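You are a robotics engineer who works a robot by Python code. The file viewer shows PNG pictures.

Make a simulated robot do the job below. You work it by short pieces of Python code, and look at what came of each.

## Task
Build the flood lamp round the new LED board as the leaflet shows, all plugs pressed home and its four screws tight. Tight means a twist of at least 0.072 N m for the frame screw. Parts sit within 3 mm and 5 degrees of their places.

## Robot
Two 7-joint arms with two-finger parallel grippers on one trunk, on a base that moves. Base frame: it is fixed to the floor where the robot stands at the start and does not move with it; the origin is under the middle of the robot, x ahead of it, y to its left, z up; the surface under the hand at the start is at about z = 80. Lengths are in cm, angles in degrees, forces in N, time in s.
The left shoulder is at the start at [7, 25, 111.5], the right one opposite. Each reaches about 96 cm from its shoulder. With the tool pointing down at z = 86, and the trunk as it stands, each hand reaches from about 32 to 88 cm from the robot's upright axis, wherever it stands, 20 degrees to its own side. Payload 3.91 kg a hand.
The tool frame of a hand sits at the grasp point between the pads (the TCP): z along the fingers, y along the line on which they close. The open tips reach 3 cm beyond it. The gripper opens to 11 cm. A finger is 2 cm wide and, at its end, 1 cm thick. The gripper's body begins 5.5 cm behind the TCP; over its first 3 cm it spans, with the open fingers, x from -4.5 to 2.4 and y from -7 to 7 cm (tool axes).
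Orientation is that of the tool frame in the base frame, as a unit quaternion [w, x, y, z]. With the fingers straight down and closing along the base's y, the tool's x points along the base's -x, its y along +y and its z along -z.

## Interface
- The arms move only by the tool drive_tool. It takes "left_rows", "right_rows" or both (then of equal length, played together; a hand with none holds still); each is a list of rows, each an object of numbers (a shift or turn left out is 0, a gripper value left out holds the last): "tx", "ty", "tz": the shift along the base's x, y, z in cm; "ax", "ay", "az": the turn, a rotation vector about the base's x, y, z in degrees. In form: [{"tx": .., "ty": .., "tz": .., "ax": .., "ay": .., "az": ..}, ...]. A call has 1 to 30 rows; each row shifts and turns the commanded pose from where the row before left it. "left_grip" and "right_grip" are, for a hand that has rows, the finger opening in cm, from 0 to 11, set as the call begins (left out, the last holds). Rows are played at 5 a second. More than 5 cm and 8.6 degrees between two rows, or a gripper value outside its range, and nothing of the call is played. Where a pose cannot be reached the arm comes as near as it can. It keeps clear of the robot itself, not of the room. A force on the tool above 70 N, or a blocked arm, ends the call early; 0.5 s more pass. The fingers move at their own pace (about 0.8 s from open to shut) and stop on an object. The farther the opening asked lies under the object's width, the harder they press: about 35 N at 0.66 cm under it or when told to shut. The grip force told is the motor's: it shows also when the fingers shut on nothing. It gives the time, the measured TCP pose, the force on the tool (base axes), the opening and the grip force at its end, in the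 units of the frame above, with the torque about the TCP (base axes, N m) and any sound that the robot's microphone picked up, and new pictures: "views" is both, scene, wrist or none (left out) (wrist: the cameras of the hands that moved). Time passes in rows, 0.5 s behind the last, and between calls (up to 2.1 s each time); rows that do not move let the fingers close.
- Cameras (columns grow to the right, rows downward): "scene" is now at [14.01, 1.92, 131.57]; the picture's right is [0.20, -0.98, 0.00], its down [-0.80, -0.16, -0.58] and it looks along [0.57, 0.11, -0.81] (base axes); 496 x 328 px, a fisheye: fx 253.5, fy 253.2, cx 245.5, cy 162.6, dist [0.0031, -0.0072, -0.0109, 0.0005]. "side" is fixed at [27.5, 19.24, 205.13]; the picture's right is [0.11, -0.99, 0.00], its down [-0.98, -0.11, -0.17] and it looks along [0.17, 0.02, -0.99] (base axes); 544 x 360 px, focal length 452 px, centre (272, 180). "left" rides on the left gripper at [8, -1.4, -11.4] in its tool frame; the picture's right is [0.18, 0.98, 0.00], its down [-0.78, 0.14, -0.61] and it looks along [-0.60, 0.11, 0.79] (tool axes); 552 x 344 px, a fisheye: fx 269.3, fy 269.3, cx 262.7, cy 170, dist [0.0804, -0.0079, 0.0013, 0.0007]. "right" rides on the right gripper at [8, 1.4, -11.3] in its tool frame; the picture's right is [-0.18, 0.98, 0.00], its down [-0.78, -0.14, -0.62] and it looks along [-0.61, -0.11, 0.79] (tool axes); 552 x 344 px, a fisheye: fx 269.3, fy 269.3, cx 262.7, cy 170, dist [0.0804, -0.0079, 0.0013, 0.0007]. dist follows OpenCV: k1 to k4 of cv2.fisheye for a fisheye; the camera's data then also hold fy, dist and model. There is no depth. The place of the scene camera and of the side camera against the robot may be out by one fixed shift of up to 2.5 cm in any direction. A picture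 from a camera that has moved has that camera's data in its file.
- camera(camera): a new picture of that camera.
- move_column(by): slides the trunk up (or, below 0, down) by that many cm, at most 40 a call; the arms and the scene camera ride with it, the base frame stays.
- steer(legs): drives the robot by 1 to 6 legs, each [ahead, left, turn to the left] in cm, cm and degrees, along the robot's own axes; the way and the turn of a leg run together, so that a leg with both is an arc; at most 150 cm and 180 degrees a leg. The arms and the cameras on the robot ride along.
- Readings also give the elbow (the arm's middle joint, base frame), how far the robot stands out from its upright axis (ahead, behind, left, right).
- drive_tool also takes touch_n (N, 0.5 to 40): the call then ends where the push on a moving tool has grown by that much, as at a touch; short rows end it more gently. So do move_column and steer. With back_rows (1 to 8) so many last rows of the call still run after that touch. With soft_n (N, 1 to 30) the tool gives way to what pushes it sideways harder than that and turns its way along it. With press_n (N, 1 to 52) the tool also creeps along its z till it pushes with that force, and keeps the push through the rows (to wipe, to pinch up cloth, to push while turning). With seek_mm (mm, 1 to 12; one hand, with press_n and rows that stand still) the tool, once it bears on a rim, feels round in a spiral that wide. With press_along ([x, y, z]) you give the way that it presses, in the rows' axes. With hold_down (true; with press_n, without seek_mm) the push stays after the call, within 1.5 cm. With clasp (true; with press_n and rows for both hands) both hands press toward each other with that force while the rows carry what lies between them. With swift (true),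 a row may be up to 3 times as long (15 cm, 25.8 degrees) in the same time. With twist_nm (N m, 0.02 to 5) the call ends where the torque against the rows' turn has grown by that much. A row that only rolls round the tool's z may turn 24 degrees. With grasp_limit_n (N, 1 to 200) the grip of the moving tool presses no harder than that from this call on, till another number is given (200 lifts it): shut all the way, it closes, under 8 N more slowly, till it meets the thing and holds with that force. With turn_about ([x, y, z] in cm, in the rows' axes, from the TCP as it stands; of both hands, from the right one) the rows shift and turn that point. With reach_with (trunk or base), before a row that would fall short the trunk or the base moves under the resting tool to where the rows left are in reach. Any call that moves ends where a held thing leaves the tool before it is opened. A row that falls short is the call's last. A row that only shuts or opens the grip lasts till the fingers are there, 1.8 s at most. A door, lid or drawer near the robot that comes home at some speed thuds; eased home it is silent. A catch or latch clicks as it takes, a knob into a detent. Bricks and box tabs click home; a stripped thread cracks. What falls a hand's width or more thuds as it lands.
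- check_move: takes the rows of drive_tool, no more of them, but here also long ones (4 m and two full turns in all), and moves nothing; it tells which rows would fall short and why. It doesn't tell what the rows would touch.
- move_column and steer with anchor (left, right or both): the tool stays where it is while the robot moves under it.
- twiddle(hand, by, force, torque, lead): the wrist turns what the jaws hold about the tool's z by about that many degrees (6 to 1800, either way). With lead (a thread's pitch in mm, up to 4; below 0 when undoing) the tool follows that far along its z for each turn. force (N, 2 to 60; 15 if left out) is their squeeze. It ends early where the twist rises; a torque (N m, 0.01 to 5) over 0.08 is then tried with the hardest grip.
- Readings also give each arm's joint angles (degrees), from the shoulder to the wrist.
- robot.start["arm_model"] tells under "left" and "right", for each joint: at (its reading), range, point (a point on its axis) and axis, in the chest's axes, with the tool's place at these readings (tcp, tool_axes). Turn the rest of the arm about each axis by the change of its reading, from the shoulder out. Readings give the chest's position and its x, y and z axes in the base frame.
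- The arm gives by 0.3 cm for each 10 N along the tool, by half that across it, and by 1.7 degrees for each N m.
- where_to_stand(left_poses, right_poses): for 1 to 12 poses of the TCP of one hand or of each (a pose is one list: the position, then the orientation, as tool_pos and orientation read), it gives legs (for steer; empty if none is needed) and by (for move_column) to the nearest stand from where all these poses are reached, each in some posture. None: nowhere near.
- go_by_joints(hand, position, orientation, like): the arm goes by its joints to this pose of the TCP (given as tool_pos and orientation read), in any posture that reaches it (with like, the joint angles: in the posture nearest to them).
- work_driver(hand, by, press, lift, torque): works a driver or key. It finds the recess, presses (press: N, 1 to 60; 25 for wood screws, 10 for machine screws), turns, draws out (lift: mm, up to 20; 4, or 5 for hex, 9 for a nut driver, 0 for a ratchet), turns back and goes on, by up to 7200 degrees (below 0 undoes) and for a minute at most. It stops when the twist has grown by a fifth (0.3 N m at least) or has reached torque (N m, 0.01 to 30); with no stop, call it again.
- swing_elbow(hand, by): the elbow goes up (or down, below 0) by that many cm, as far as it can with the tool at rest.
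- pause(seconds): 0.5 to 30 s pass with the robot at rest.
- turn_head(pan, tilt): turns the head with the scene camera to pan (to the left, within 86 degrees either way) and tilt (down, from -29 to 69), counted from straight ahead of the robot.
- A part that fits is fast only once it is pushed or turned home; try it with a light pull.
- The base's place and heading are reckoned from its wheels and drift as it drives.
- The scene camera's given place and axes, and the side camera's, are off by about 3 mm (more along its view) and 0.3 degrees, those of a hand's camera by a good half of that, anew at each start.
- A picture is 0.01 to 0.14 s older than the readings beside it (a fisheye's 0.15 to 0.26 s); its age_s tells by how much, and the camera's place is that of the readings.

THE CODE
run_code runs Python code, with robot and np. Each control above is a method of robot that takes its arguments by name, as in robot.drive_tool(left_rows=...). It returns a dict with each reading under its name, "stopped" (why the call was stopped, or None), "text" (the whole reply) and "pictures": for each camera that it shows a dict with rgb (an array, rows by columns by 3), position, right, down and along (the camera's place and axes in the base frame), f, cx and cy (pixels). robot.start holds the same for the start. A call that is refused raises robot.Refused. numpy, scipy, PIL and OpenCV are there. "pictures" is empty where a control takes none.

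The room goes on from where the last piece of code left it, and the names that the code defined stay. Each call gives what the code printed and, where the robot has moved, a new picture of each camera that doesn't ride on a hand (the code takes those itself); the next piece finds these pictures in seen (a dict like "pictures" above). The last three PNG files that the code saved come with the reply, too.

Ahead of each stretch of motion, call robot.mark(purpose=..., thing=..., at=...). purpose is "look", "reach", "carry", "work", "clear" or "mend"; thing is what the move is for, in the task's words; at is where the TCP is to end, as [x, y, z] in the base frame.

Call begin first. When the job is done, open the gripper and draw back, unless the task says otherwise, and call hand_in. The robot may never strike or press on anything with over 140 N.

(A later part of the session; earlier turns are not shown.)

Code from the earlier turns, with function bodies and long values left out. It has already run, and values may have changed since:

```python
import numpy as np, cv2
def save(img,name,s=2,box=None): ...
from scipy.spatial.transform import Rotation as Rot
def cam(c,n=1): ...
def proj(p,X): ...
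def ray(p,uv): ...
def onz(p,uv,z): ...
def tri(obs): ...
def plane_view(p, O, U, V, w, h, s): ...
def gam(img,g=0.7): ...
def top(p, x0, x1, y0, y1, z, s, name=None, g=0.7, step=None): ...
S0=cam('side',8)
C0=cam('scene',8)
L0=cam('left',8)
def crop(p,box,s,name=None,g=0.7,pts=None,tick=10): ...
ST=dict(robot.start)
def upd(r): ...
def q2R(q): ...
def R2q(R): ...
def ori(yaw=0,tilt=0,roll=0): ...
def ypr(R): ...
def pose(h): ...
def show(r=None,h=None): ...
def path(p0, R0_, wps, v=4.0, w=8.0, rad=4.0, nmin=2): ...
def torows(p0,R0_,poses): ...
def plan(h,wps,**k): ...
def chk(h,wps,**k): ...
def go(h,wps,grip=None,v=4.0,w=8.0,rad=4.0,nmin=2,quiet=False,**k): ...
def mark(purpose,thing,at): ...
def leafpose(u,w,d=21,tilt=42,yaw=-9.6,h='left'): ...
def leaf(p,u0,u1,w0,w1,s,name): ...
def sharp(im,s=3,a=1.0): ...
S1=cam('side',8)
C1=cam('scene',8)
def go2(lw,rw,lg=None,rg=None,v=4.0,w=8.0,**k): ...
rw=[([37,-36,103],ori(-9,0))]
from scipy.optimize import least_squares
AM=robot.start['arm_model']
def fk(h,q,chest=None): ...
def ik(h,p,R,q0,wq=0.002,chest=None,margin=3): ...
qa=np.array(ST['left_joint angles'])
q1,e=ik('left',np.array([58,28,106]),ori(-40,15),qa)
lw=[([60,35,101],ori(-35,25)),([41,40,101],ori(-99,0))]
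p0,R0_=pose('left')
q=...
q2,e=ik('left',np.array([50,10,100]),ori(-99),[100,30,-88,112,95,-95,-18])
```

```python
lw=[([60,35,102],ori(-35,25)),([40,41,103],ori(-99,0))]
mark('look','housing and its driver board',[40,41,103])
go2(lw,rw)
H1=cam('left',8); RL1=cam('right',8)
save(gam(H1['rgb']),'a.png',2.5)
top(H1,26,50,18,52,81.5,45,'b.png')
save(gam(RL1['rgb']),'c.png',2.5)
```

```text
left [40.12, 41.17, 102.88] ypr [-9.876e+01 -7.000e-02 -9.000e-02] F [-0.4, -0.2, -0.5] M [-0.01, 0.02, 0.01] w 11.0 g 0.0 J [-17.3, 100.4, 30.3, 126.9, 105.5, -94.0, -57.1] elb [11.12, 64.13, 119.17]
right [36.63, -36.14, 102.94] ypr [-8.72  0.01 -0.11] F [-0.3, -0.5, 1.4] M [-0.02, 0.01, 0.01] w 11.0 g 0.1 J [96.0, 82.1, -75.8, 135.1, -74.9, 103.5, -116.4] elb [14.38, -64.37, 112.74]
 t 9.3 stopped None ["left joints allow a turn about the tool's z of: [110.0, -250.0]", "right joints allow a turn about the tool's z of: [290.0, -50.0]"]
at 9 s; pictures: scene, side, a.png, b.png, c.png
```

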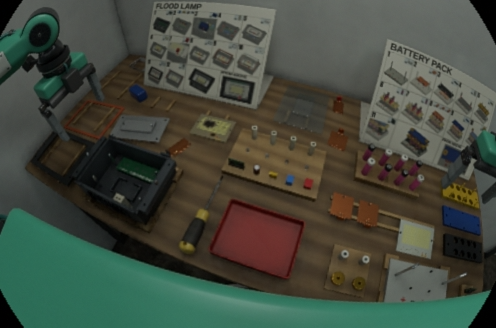

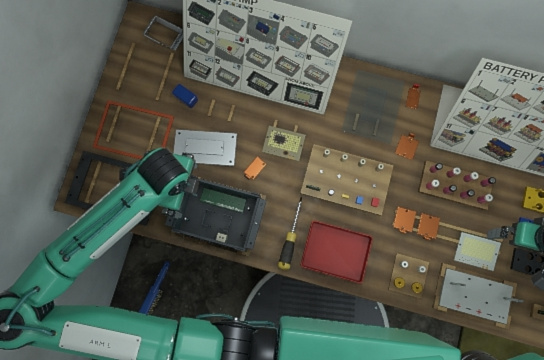

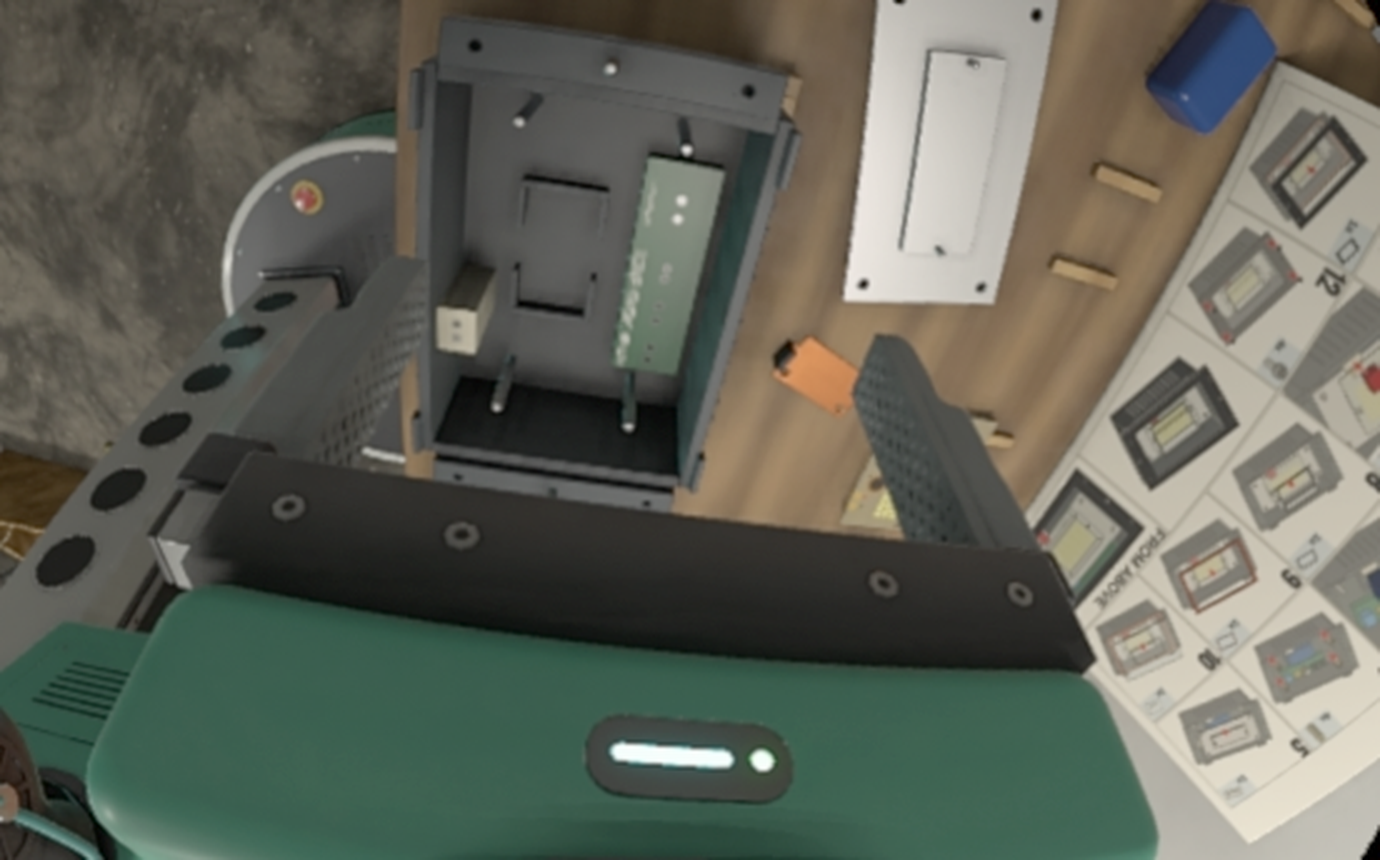

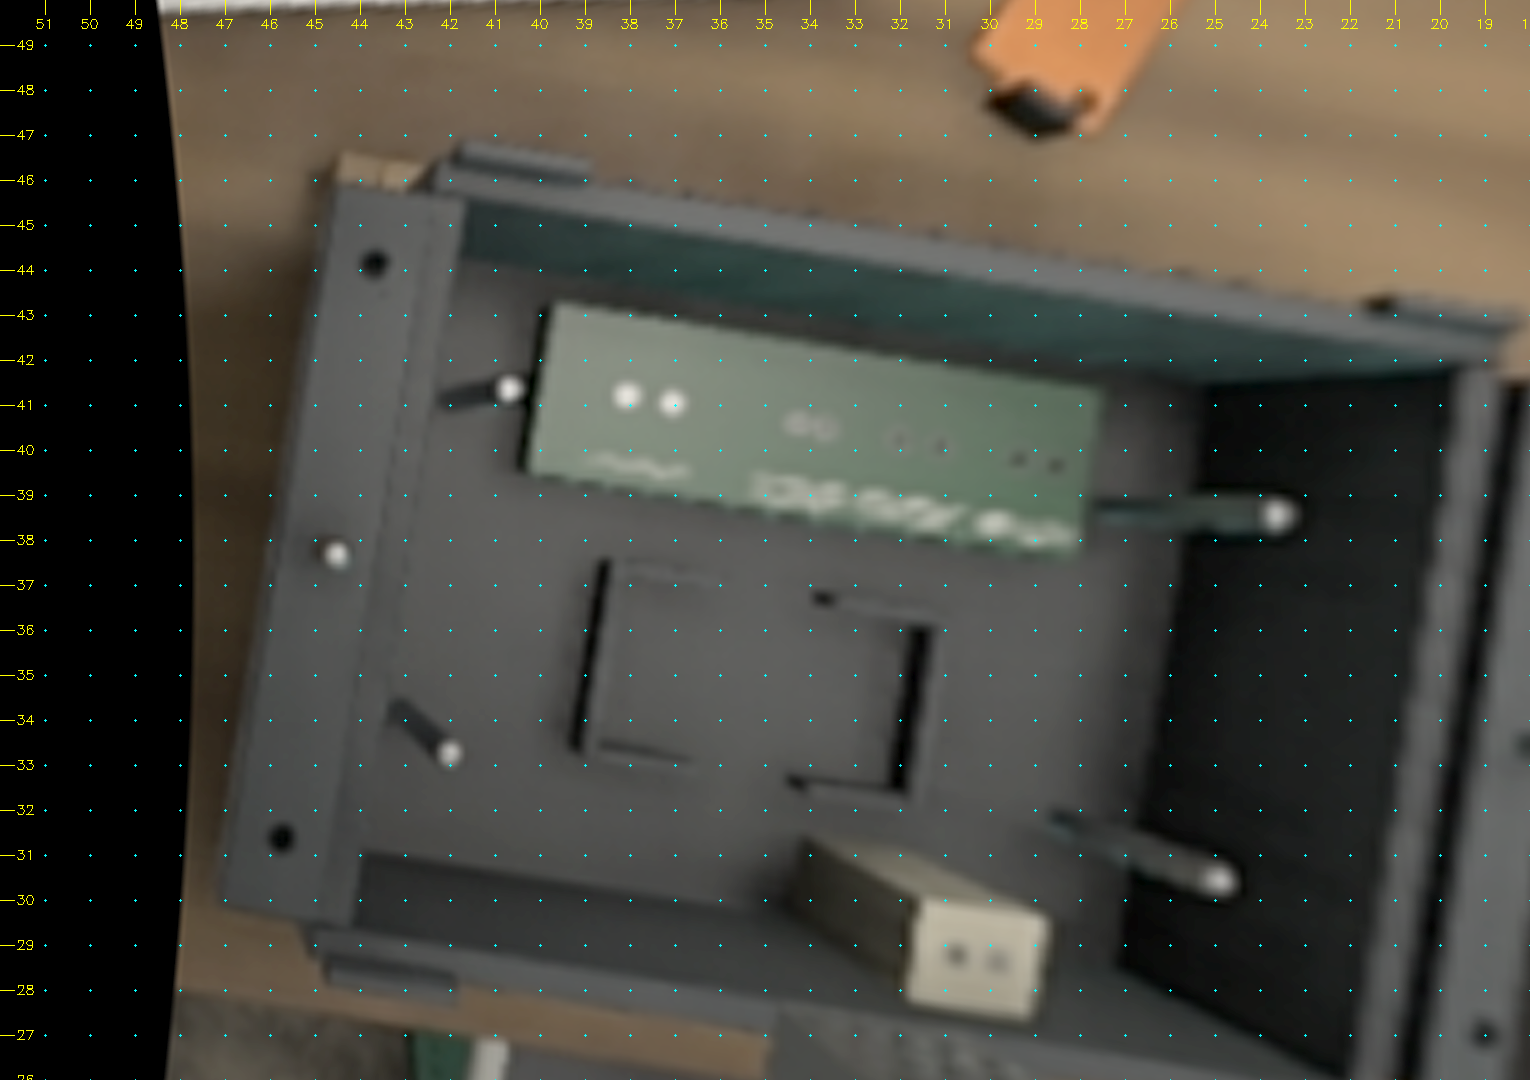

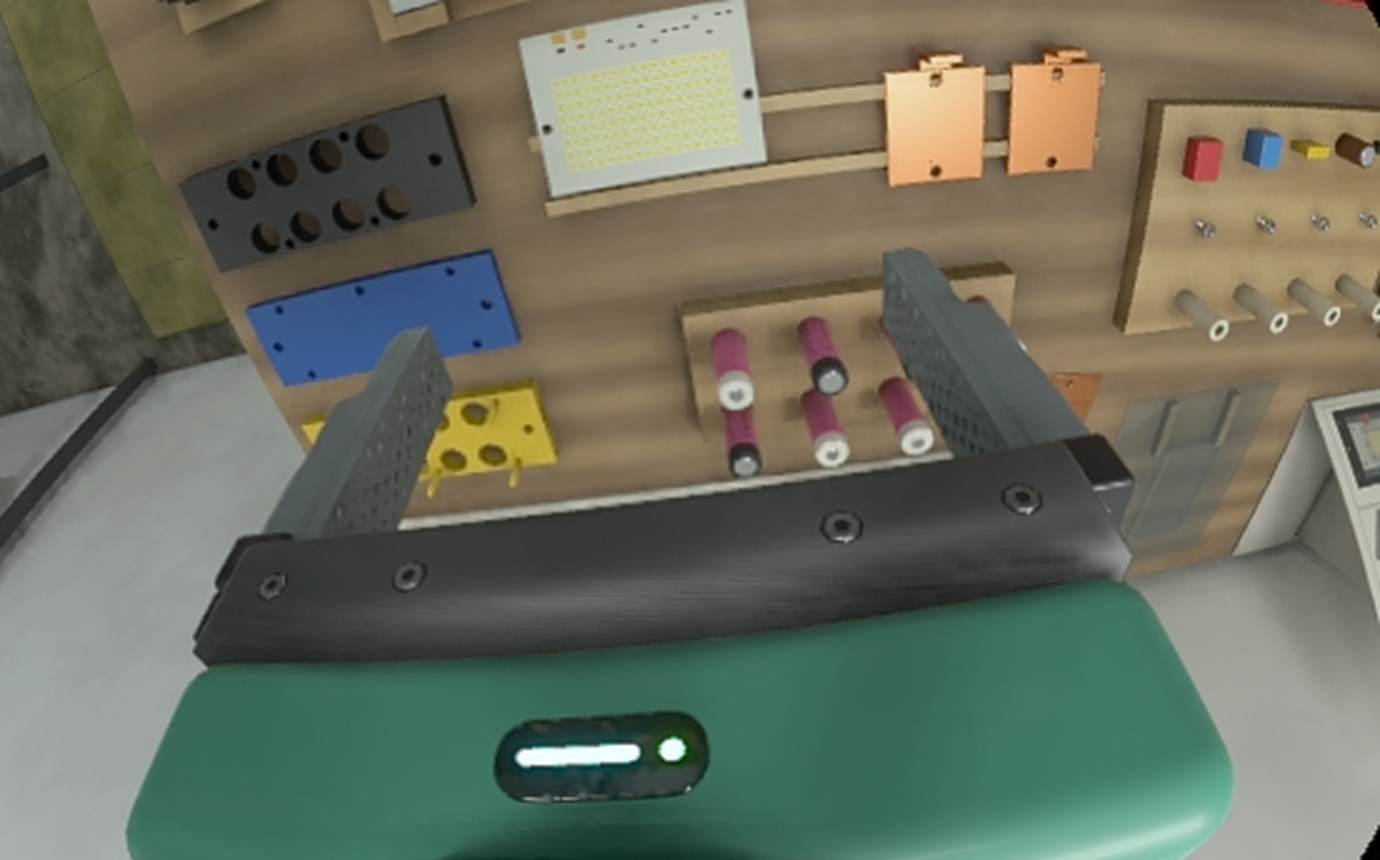

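```python
def blob(p,uv,r=3,sign=1,it=4):
    g=p['rgb'].astype(float).mean(2) if p['rgb'].ndim==3 else p['rgb']
    u,v=uv
    for _ in range(it):
        U,V=np.meshgrid(np.arange(int(u)-r-3,int(u)+r+5),np.arange(int(v)-r-3,int(v)+r+5))
        ok=(U>=0)&(V>=0)&(U<g.shape[1])&(V<g.shape[0]); U=U[ok];V=V[ok]
        d=np.hypot(U-u,V-v); val=g[V,U]*sign
        ring=(d>r)&(d<r+2); bg=np.median(val[ring]); ins=d<=r
        pk=val[ins].max(); w=np.clip(val-(bg+.35*(pk-bg)),0,None)*np.clip(r+.5-d,0,1)
        if w.sum()==0: break
        u,v=(w*U).sum()/w.sum(),(w*V).sum()/w.sum()
    return np.array([u,v])
crop(H1,(150,0,330,215),6,'a.png')
crop(L0,(120,0,310,115),8,'b.png')
S2=cam('side',8); C2=cam('scene',8)
top(H1,36,45,26,42,81.5,90,'c.png',g=1)
```

```text
at 9 s; pictures: a.png, b.png, c.png
```

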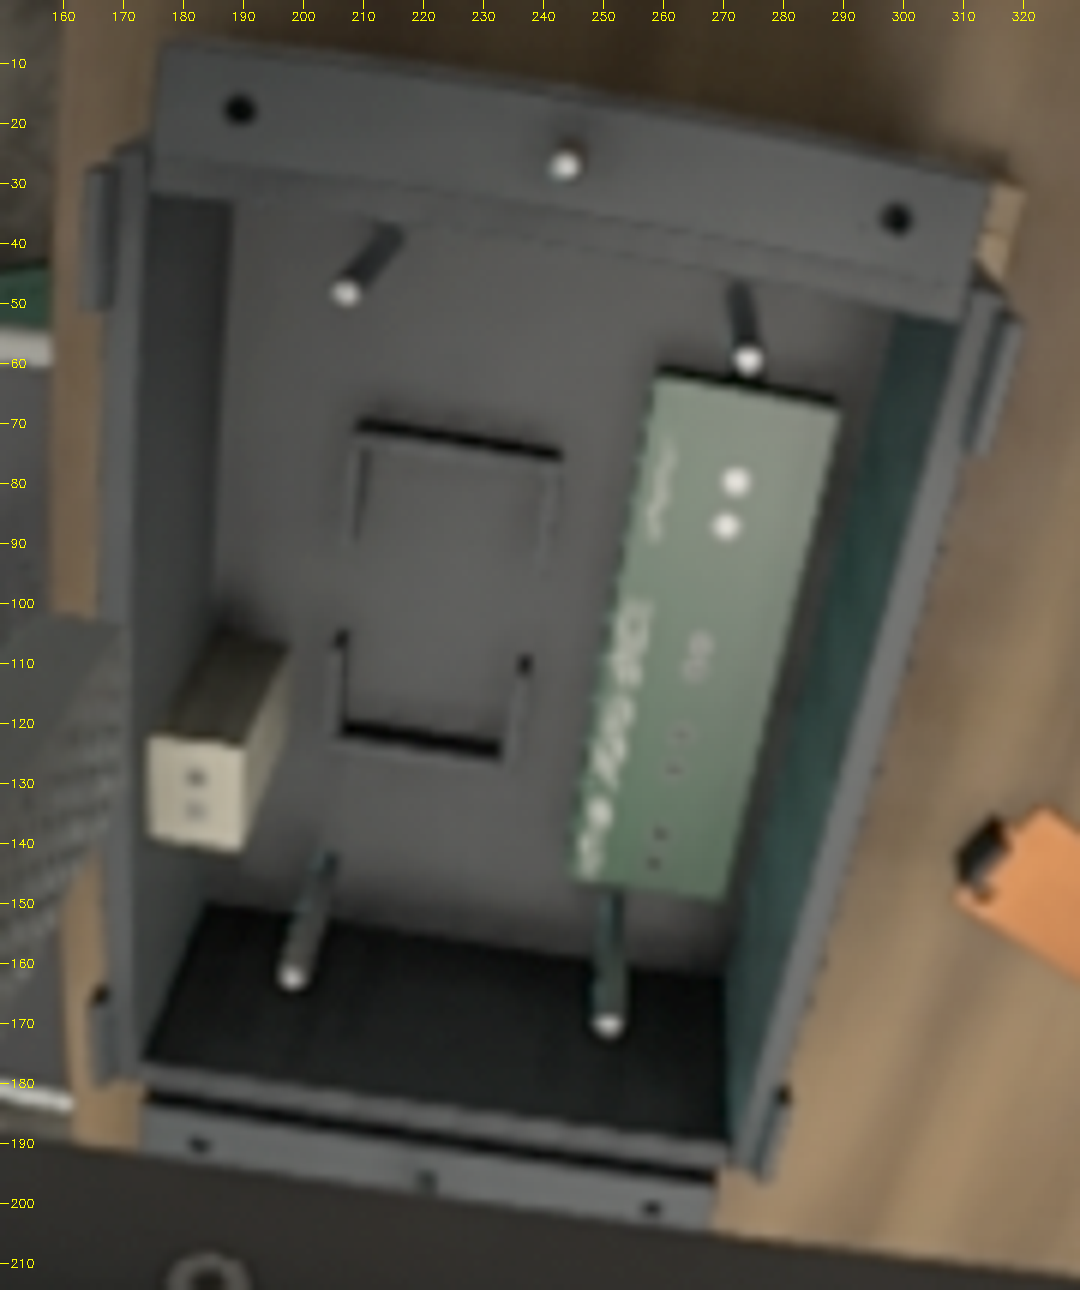

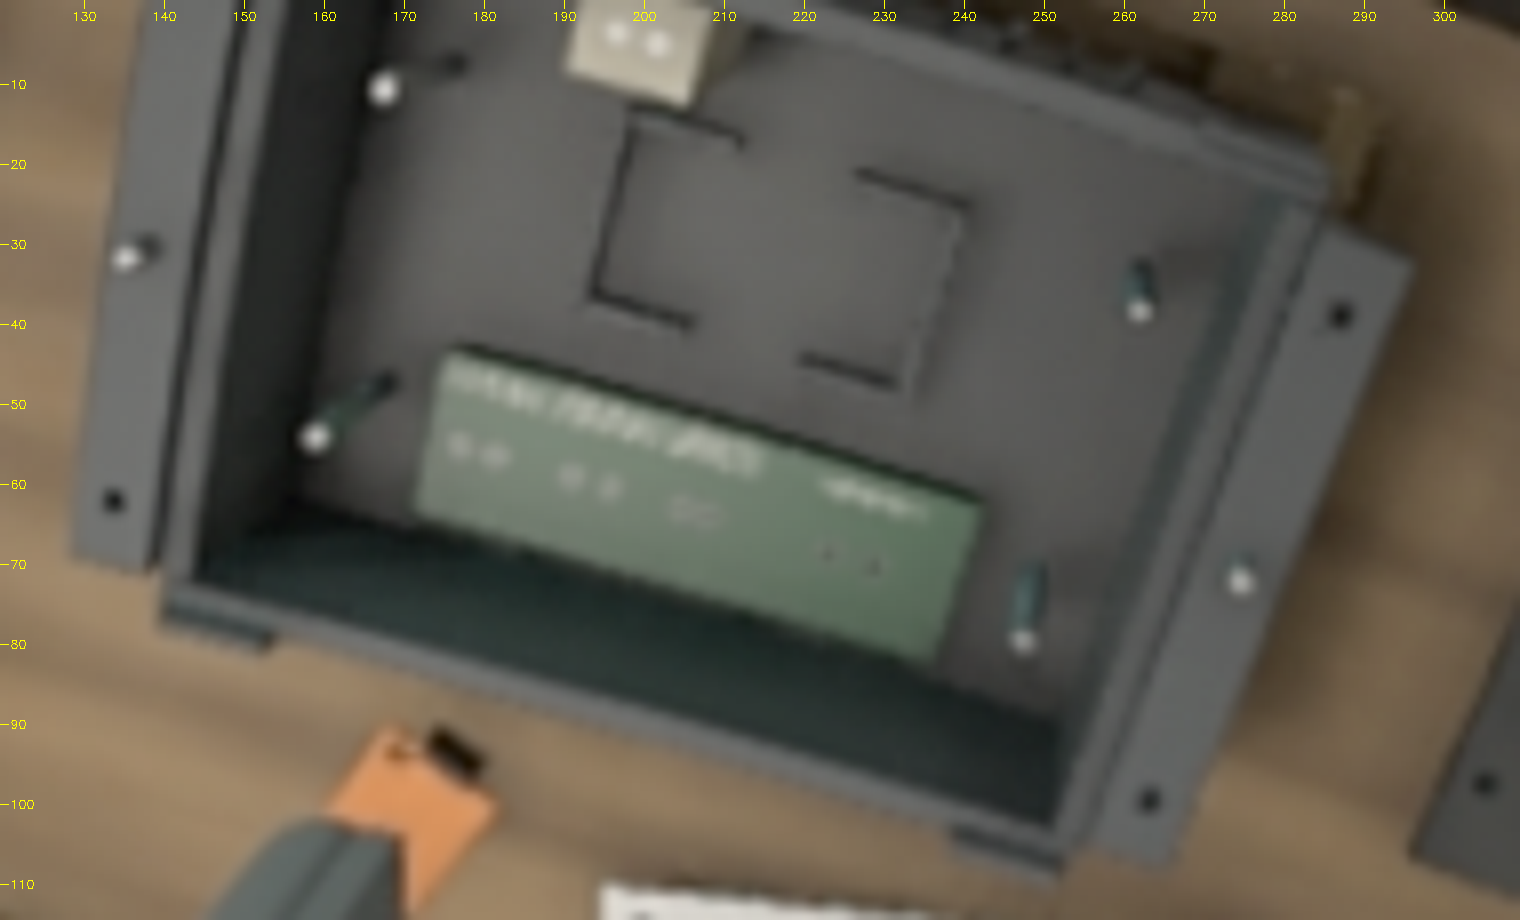

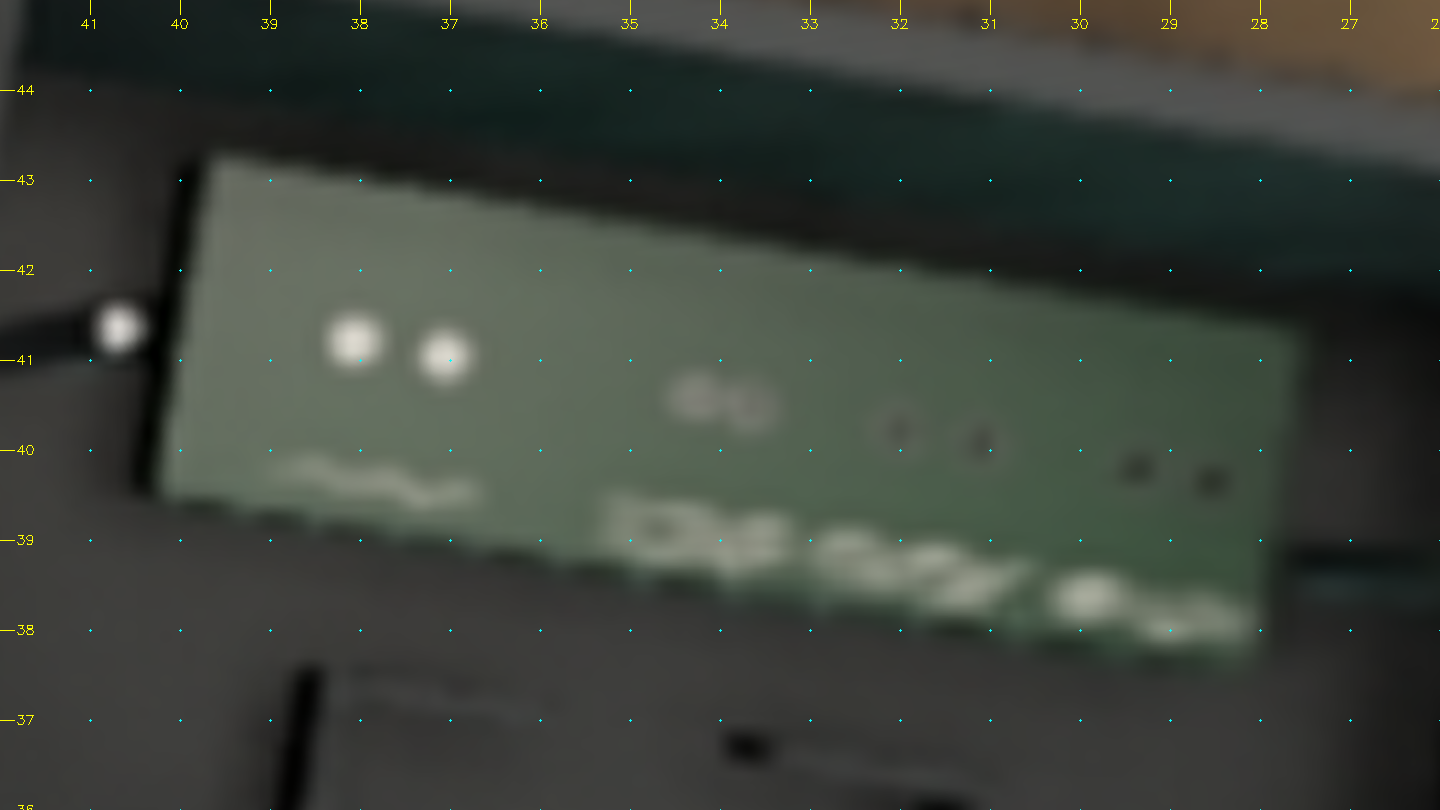

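```python
F={ # name: (H1 uv, sign), (L0 uv, sign)
'holeLN':((189.5,18,-1),(287,39,-1)),
'holeLF':((299,36,-1),(263,99.5,-1)),
'holeRF':((258,201,-1),(133.5,62,-1)),
'pinL':((243.6,27,1),(274.5,72,1)),
'studLN':((207,48,1),(262,38,1)),
'studLF':((274,59,1),(247.3,79.5,1)),
'studRN':((198,162,1),(167.3,10.5,1)),
'studRF':((251,170,1),(159,54,1)),
'card1':((272,79.5,1),(228.7,70,-1)),
'card2':((270.5,87,1),(223,68.5,-1)),
'blue1':((259.5,138.3,-1),(181.3,56.3,1)),
'blue2':((258.4,143.2,-1),(177,55,1)),
'red1':((182,129,-1),(201.5,4.7,1)),
'red2':((182,134.4,-1),(196.5,3.5,1)),
}
HP={}
for k,(a,b) in F.items():
    r=2 if k[:3] in('blu','red','car') else 3
    ua=blob(H1,a[:2],r,a[2]); ub=blob(L0,b[:2],r,b[2])
    X,res=tri([(H1,ua),(L0,ub)]); HP[k]=X; print(k,ua.round(1),ub.round(1),X.round(2),res)
for k,a,b in [('pcbLN',(258.7,62.3),(242.5,62.3)),('pcbLF',(289.5,68),(236.3,82)),('pcbRN',(244.5,146),(175.3,43.3)),('pcbRF',(270,149.5),(171,63.5))]:
    X,res=tri([(H1,a),(L0,b)]); HP[k]=X; print(k,X.round(2),res)
```

```text
holeLN [189.5  17.9] [287.1  39. ] [33.3  46.29 88.62] [array([1.2, 2. ]), array([ 1.5, -0.4])]
holeLF [299.1  36.1] [263.2  99.6] [43.39 44.64 88.43] [array([1.6, 2.1]), array([ 1.3, -0.8])]
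holeRF [257.9 204. ] [133.7  62.2] [39.88 23.47 88.83] [array([1. , 0.9]), array([ 0.6, -0.9])]
pinL [243.8  27.3] [274.5  72.2] [38.33 45.43 89.45] [array([1.5, 2.3]), array([ 1.5, -0.6])]
studLN [207.3  48.6] [261.9  38.4] [34.32 42.79 86.16] [array([1.3, 1.9]), array([ 1.5, -0.6])]
studLF [274.3  59.5] [247.4  79.5] [41.32 41.64 86.02] [array([1.5, 2. ]), array([ 1.4, -0.9])]
studRN [198.2 162.4] [167.6  10.7] [31.92 27.98 86.02] [array([1.6, 1.7]), array([ 1.6, -1.3])]
studRF [250.9 170.1] [159.1  54.1] [38.95 26.78 85.91] [array([1.7, 1.7]), array([ 1.3, -1.5])]
card1 [272.2  79.8] [228.9  70.6] [41.35 38.23 82.7 ] [array([1.6, 1.9]), array([ 1.4, -1. ])]
card2 [270.6  87.2] [223.  69.] [41.23 37.19 82.56] [array([1.7, 2. ]), array([ 1.5, -1.1])]
blue1 [259.5 138.5] [181.5  56.4] [39.99 29.63 82.38] [array([1.5, 1.6]), array([ 1.2, -1.2])]
blue2 [258.5 143.5] [177.   55.1] [39.86 28.82 82.37] [array([1.5, 1.5]), array([ 1.2, -1.2])]
red1 [182.1 129.2] [201.7   5. ] [30.56 33.22 86.4 ] [array([1.6, 1.8]), array([ 1.7, -1.1])]
red2 [181.9 134.7] [196.7   3.6] [30.43 32.46 86.4 ] [array([1.6, 1.8]), array([ 1.7, -1.1])]
pcbLN [39.63 40.32 82.39] [array([1.2, 1.6]), array([ 1.2, -0.7])]
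pcbLF [43.35 39.75 82.43] [array([1.4, 1.6]), array([ 1.1, -0.9])]
pcbRN [37.85 28.37 82.34] [array([1.2, 1.3]), array([ 1., -1.])]
pcbRF [41.54 27.73 82.21] [array([1.6, 1.6]), array([ 1.2, -1.3])]
at 9 s; pictures: none, as the robot has not moved
```

```python
q=np.array(ST['left_joint angles'])
tg=np.array([50,9,98.])
q2,e=ik('left',tg,ori(-99),[100,30,-88,112,95,-95,-18]); print(q2.round())
zs=[fk('left',q+(q2-q)*t)[0].round(0) for t in np.linspace(0,1,9)]; print(zs)
mark('reach','blue plug-in part',tg)
r=upd(robot.go_by_joints(hand='left',position=tg.tolist(),orientation=R2q(ori(-99)),like=q2.tolist())); show(r,'left')
T1=cam('left',8)
save(gam(T1['rgb']),'a.png',2.5)
top(T1,41,62,-13,15,82,55,'b.png')
```

```text
[ 96.  33. -89. 112.  97. -92. -20.]
[array([ 40.,  41., 103.]), array([ 40.,  42., 101.]), array([41., 41., 98.]), array([43., 37., 96.]), array([46., 31., 95.]), array([48., 24., 95.]), array([49., 18., 96.]), array([49., 12., 97.]), array([50.,  9., 98.])]
left [49.95, 9.01, 97.94] ypr [-9.892e+01 -2.500e-01  6.000e-02] F [-0.2, -0.3, 0.4] M [0.01, -0.03, 0.03] w 11.0 g 0.0 J [95.2, 32.9, -87.2, 113.1, 96.0, -93.5, -18.5] elb [41.63, 45.26, 114.68]
 t 14.8 stopped None []
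at 15 s; pictures: scene, side, a.png, b.png
```

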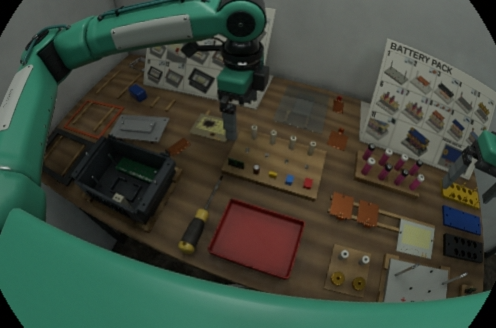

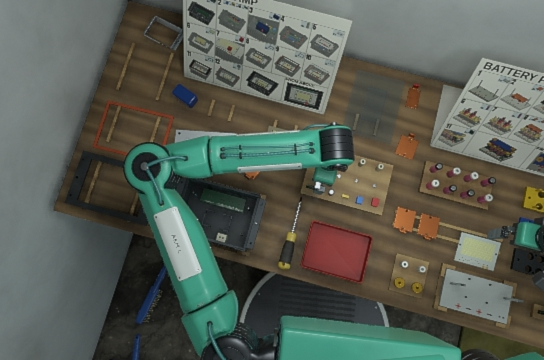

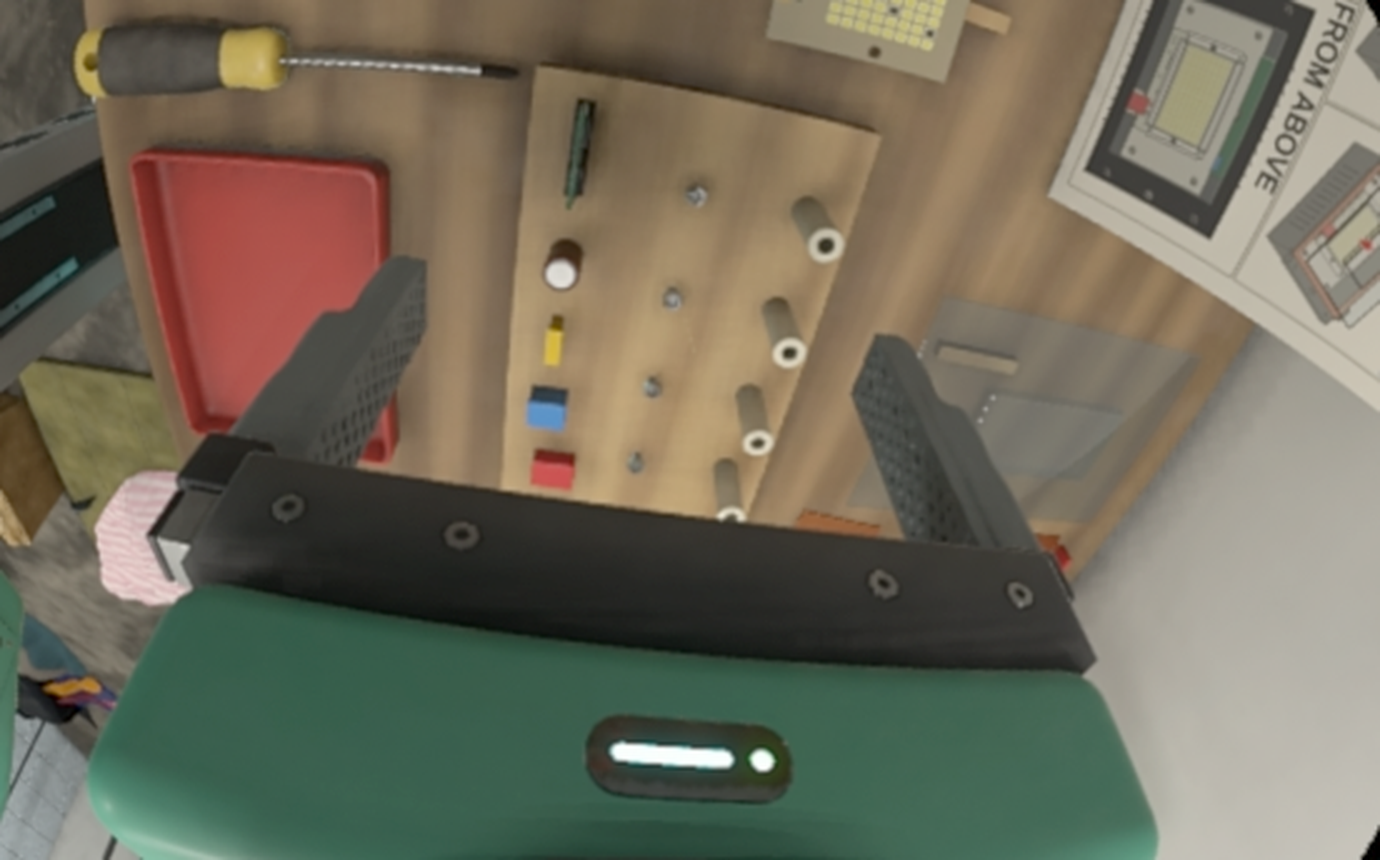

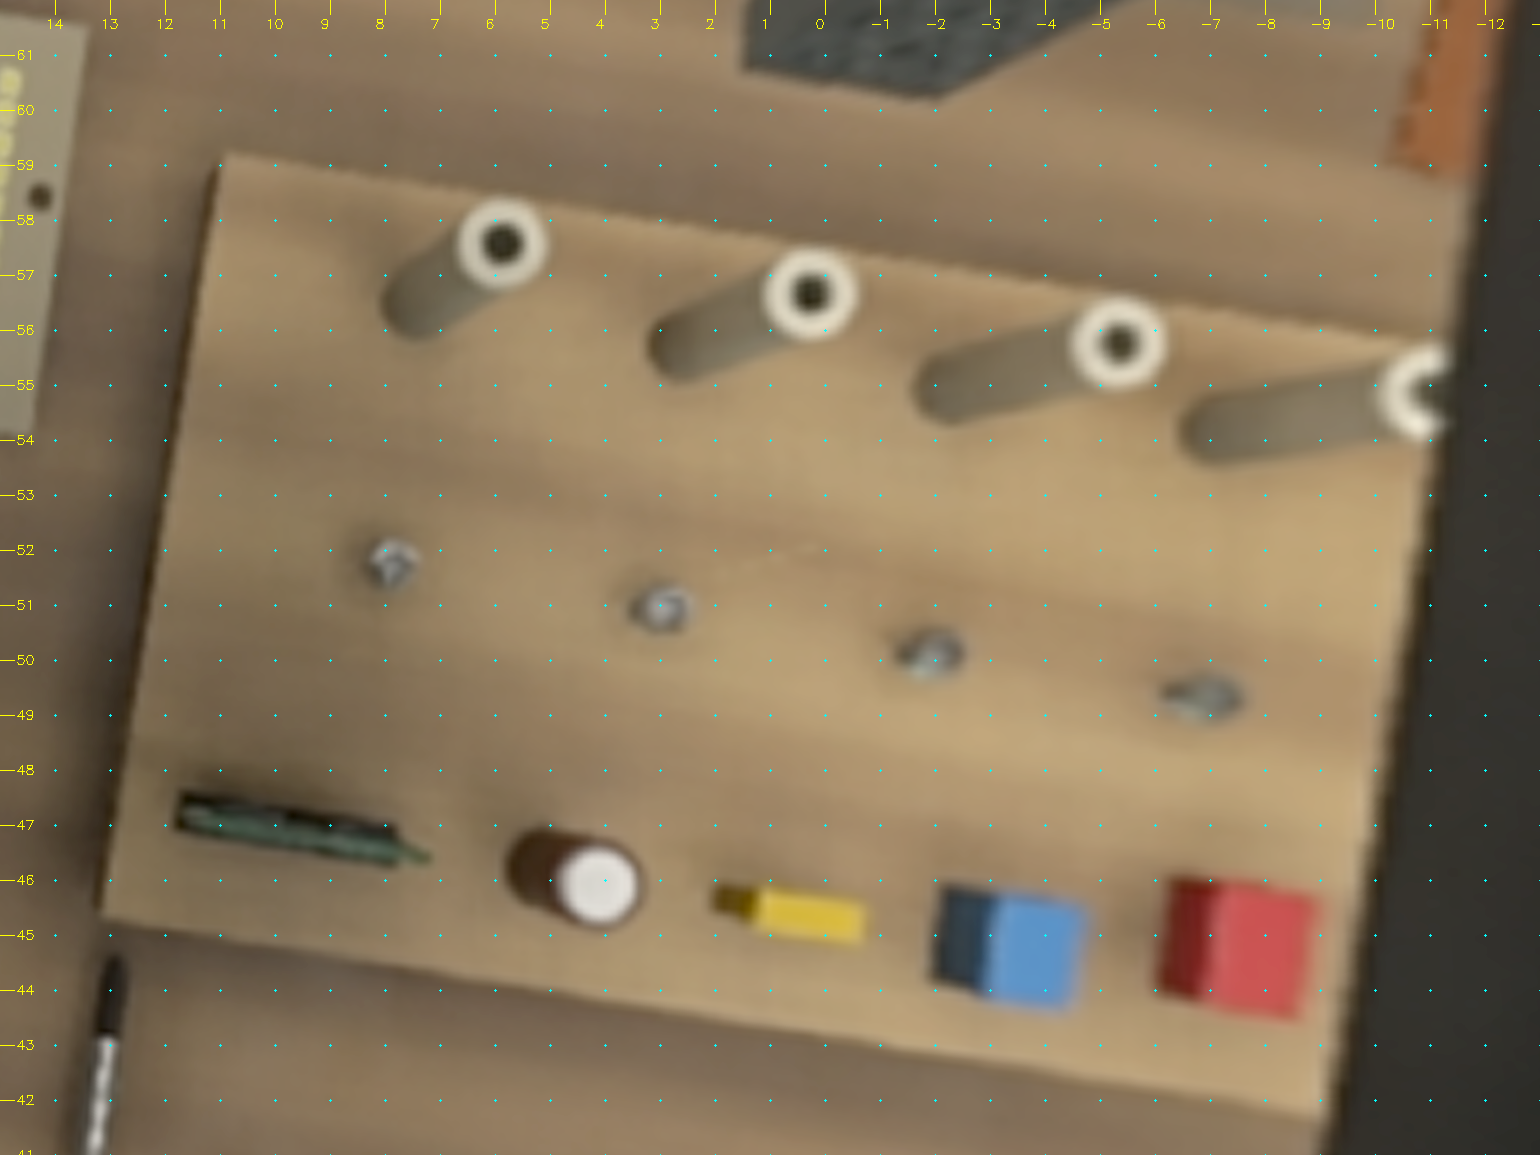

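```python
def camR(p): 
    M=np.stack([p['right'],p['down'],p['along']],1); u,s,vt=np.linalg.svd(M); return Rot.from_matrix(u@vt)
pp,RR=pose('left')
print(RR.inv().apply(T1['position']-pp), (RR.inv()*camR(T1)).as_matrix().round(4))
pp,RR=np.array(robot.start['left_tool_pos']),q2R(robot.start['left_orientation'])
print(RR.inv().apply(L0['position']-pp), (RR.inv()*camR(L0)).as_matrix().round(4))
print(S0['position'],S2['position'],C0['position'],C1['position'],C2['position'])
crop(T1,(190,0,370,215),6,'a.png')
crop(RL1,(190,0,552,150),4,'b.png')
crop(S2,(60,100,400,280),5,'c.png')
```

```text
[  7.86794845  -1.31631698 -11.36739182] [[ 1.792e-01 -7.740e-01 -6.073e-01]
 [ 9.838e-01  1.406e-01  1.112e-01]
 [-7.000e-04 -6.174e-01  7.867e-01]]
[  8.07994764  -1.40382005 -11.44617995] [[ 0.1763 -0.7764 -0.6051]
 [ 0.9843  0.1407  0.1063]
 [ 0.0026 -0.6144  0.789 ]]
[ 27.5   19.24 205.13] [ 27.5   19.24 205.13] [ 14.01   1.92 131.57] [ 14.17   1.86 131.56] [ 13.87   1.73 131.72]
at 15 s; pictures: a.png, b.png, c.png
```

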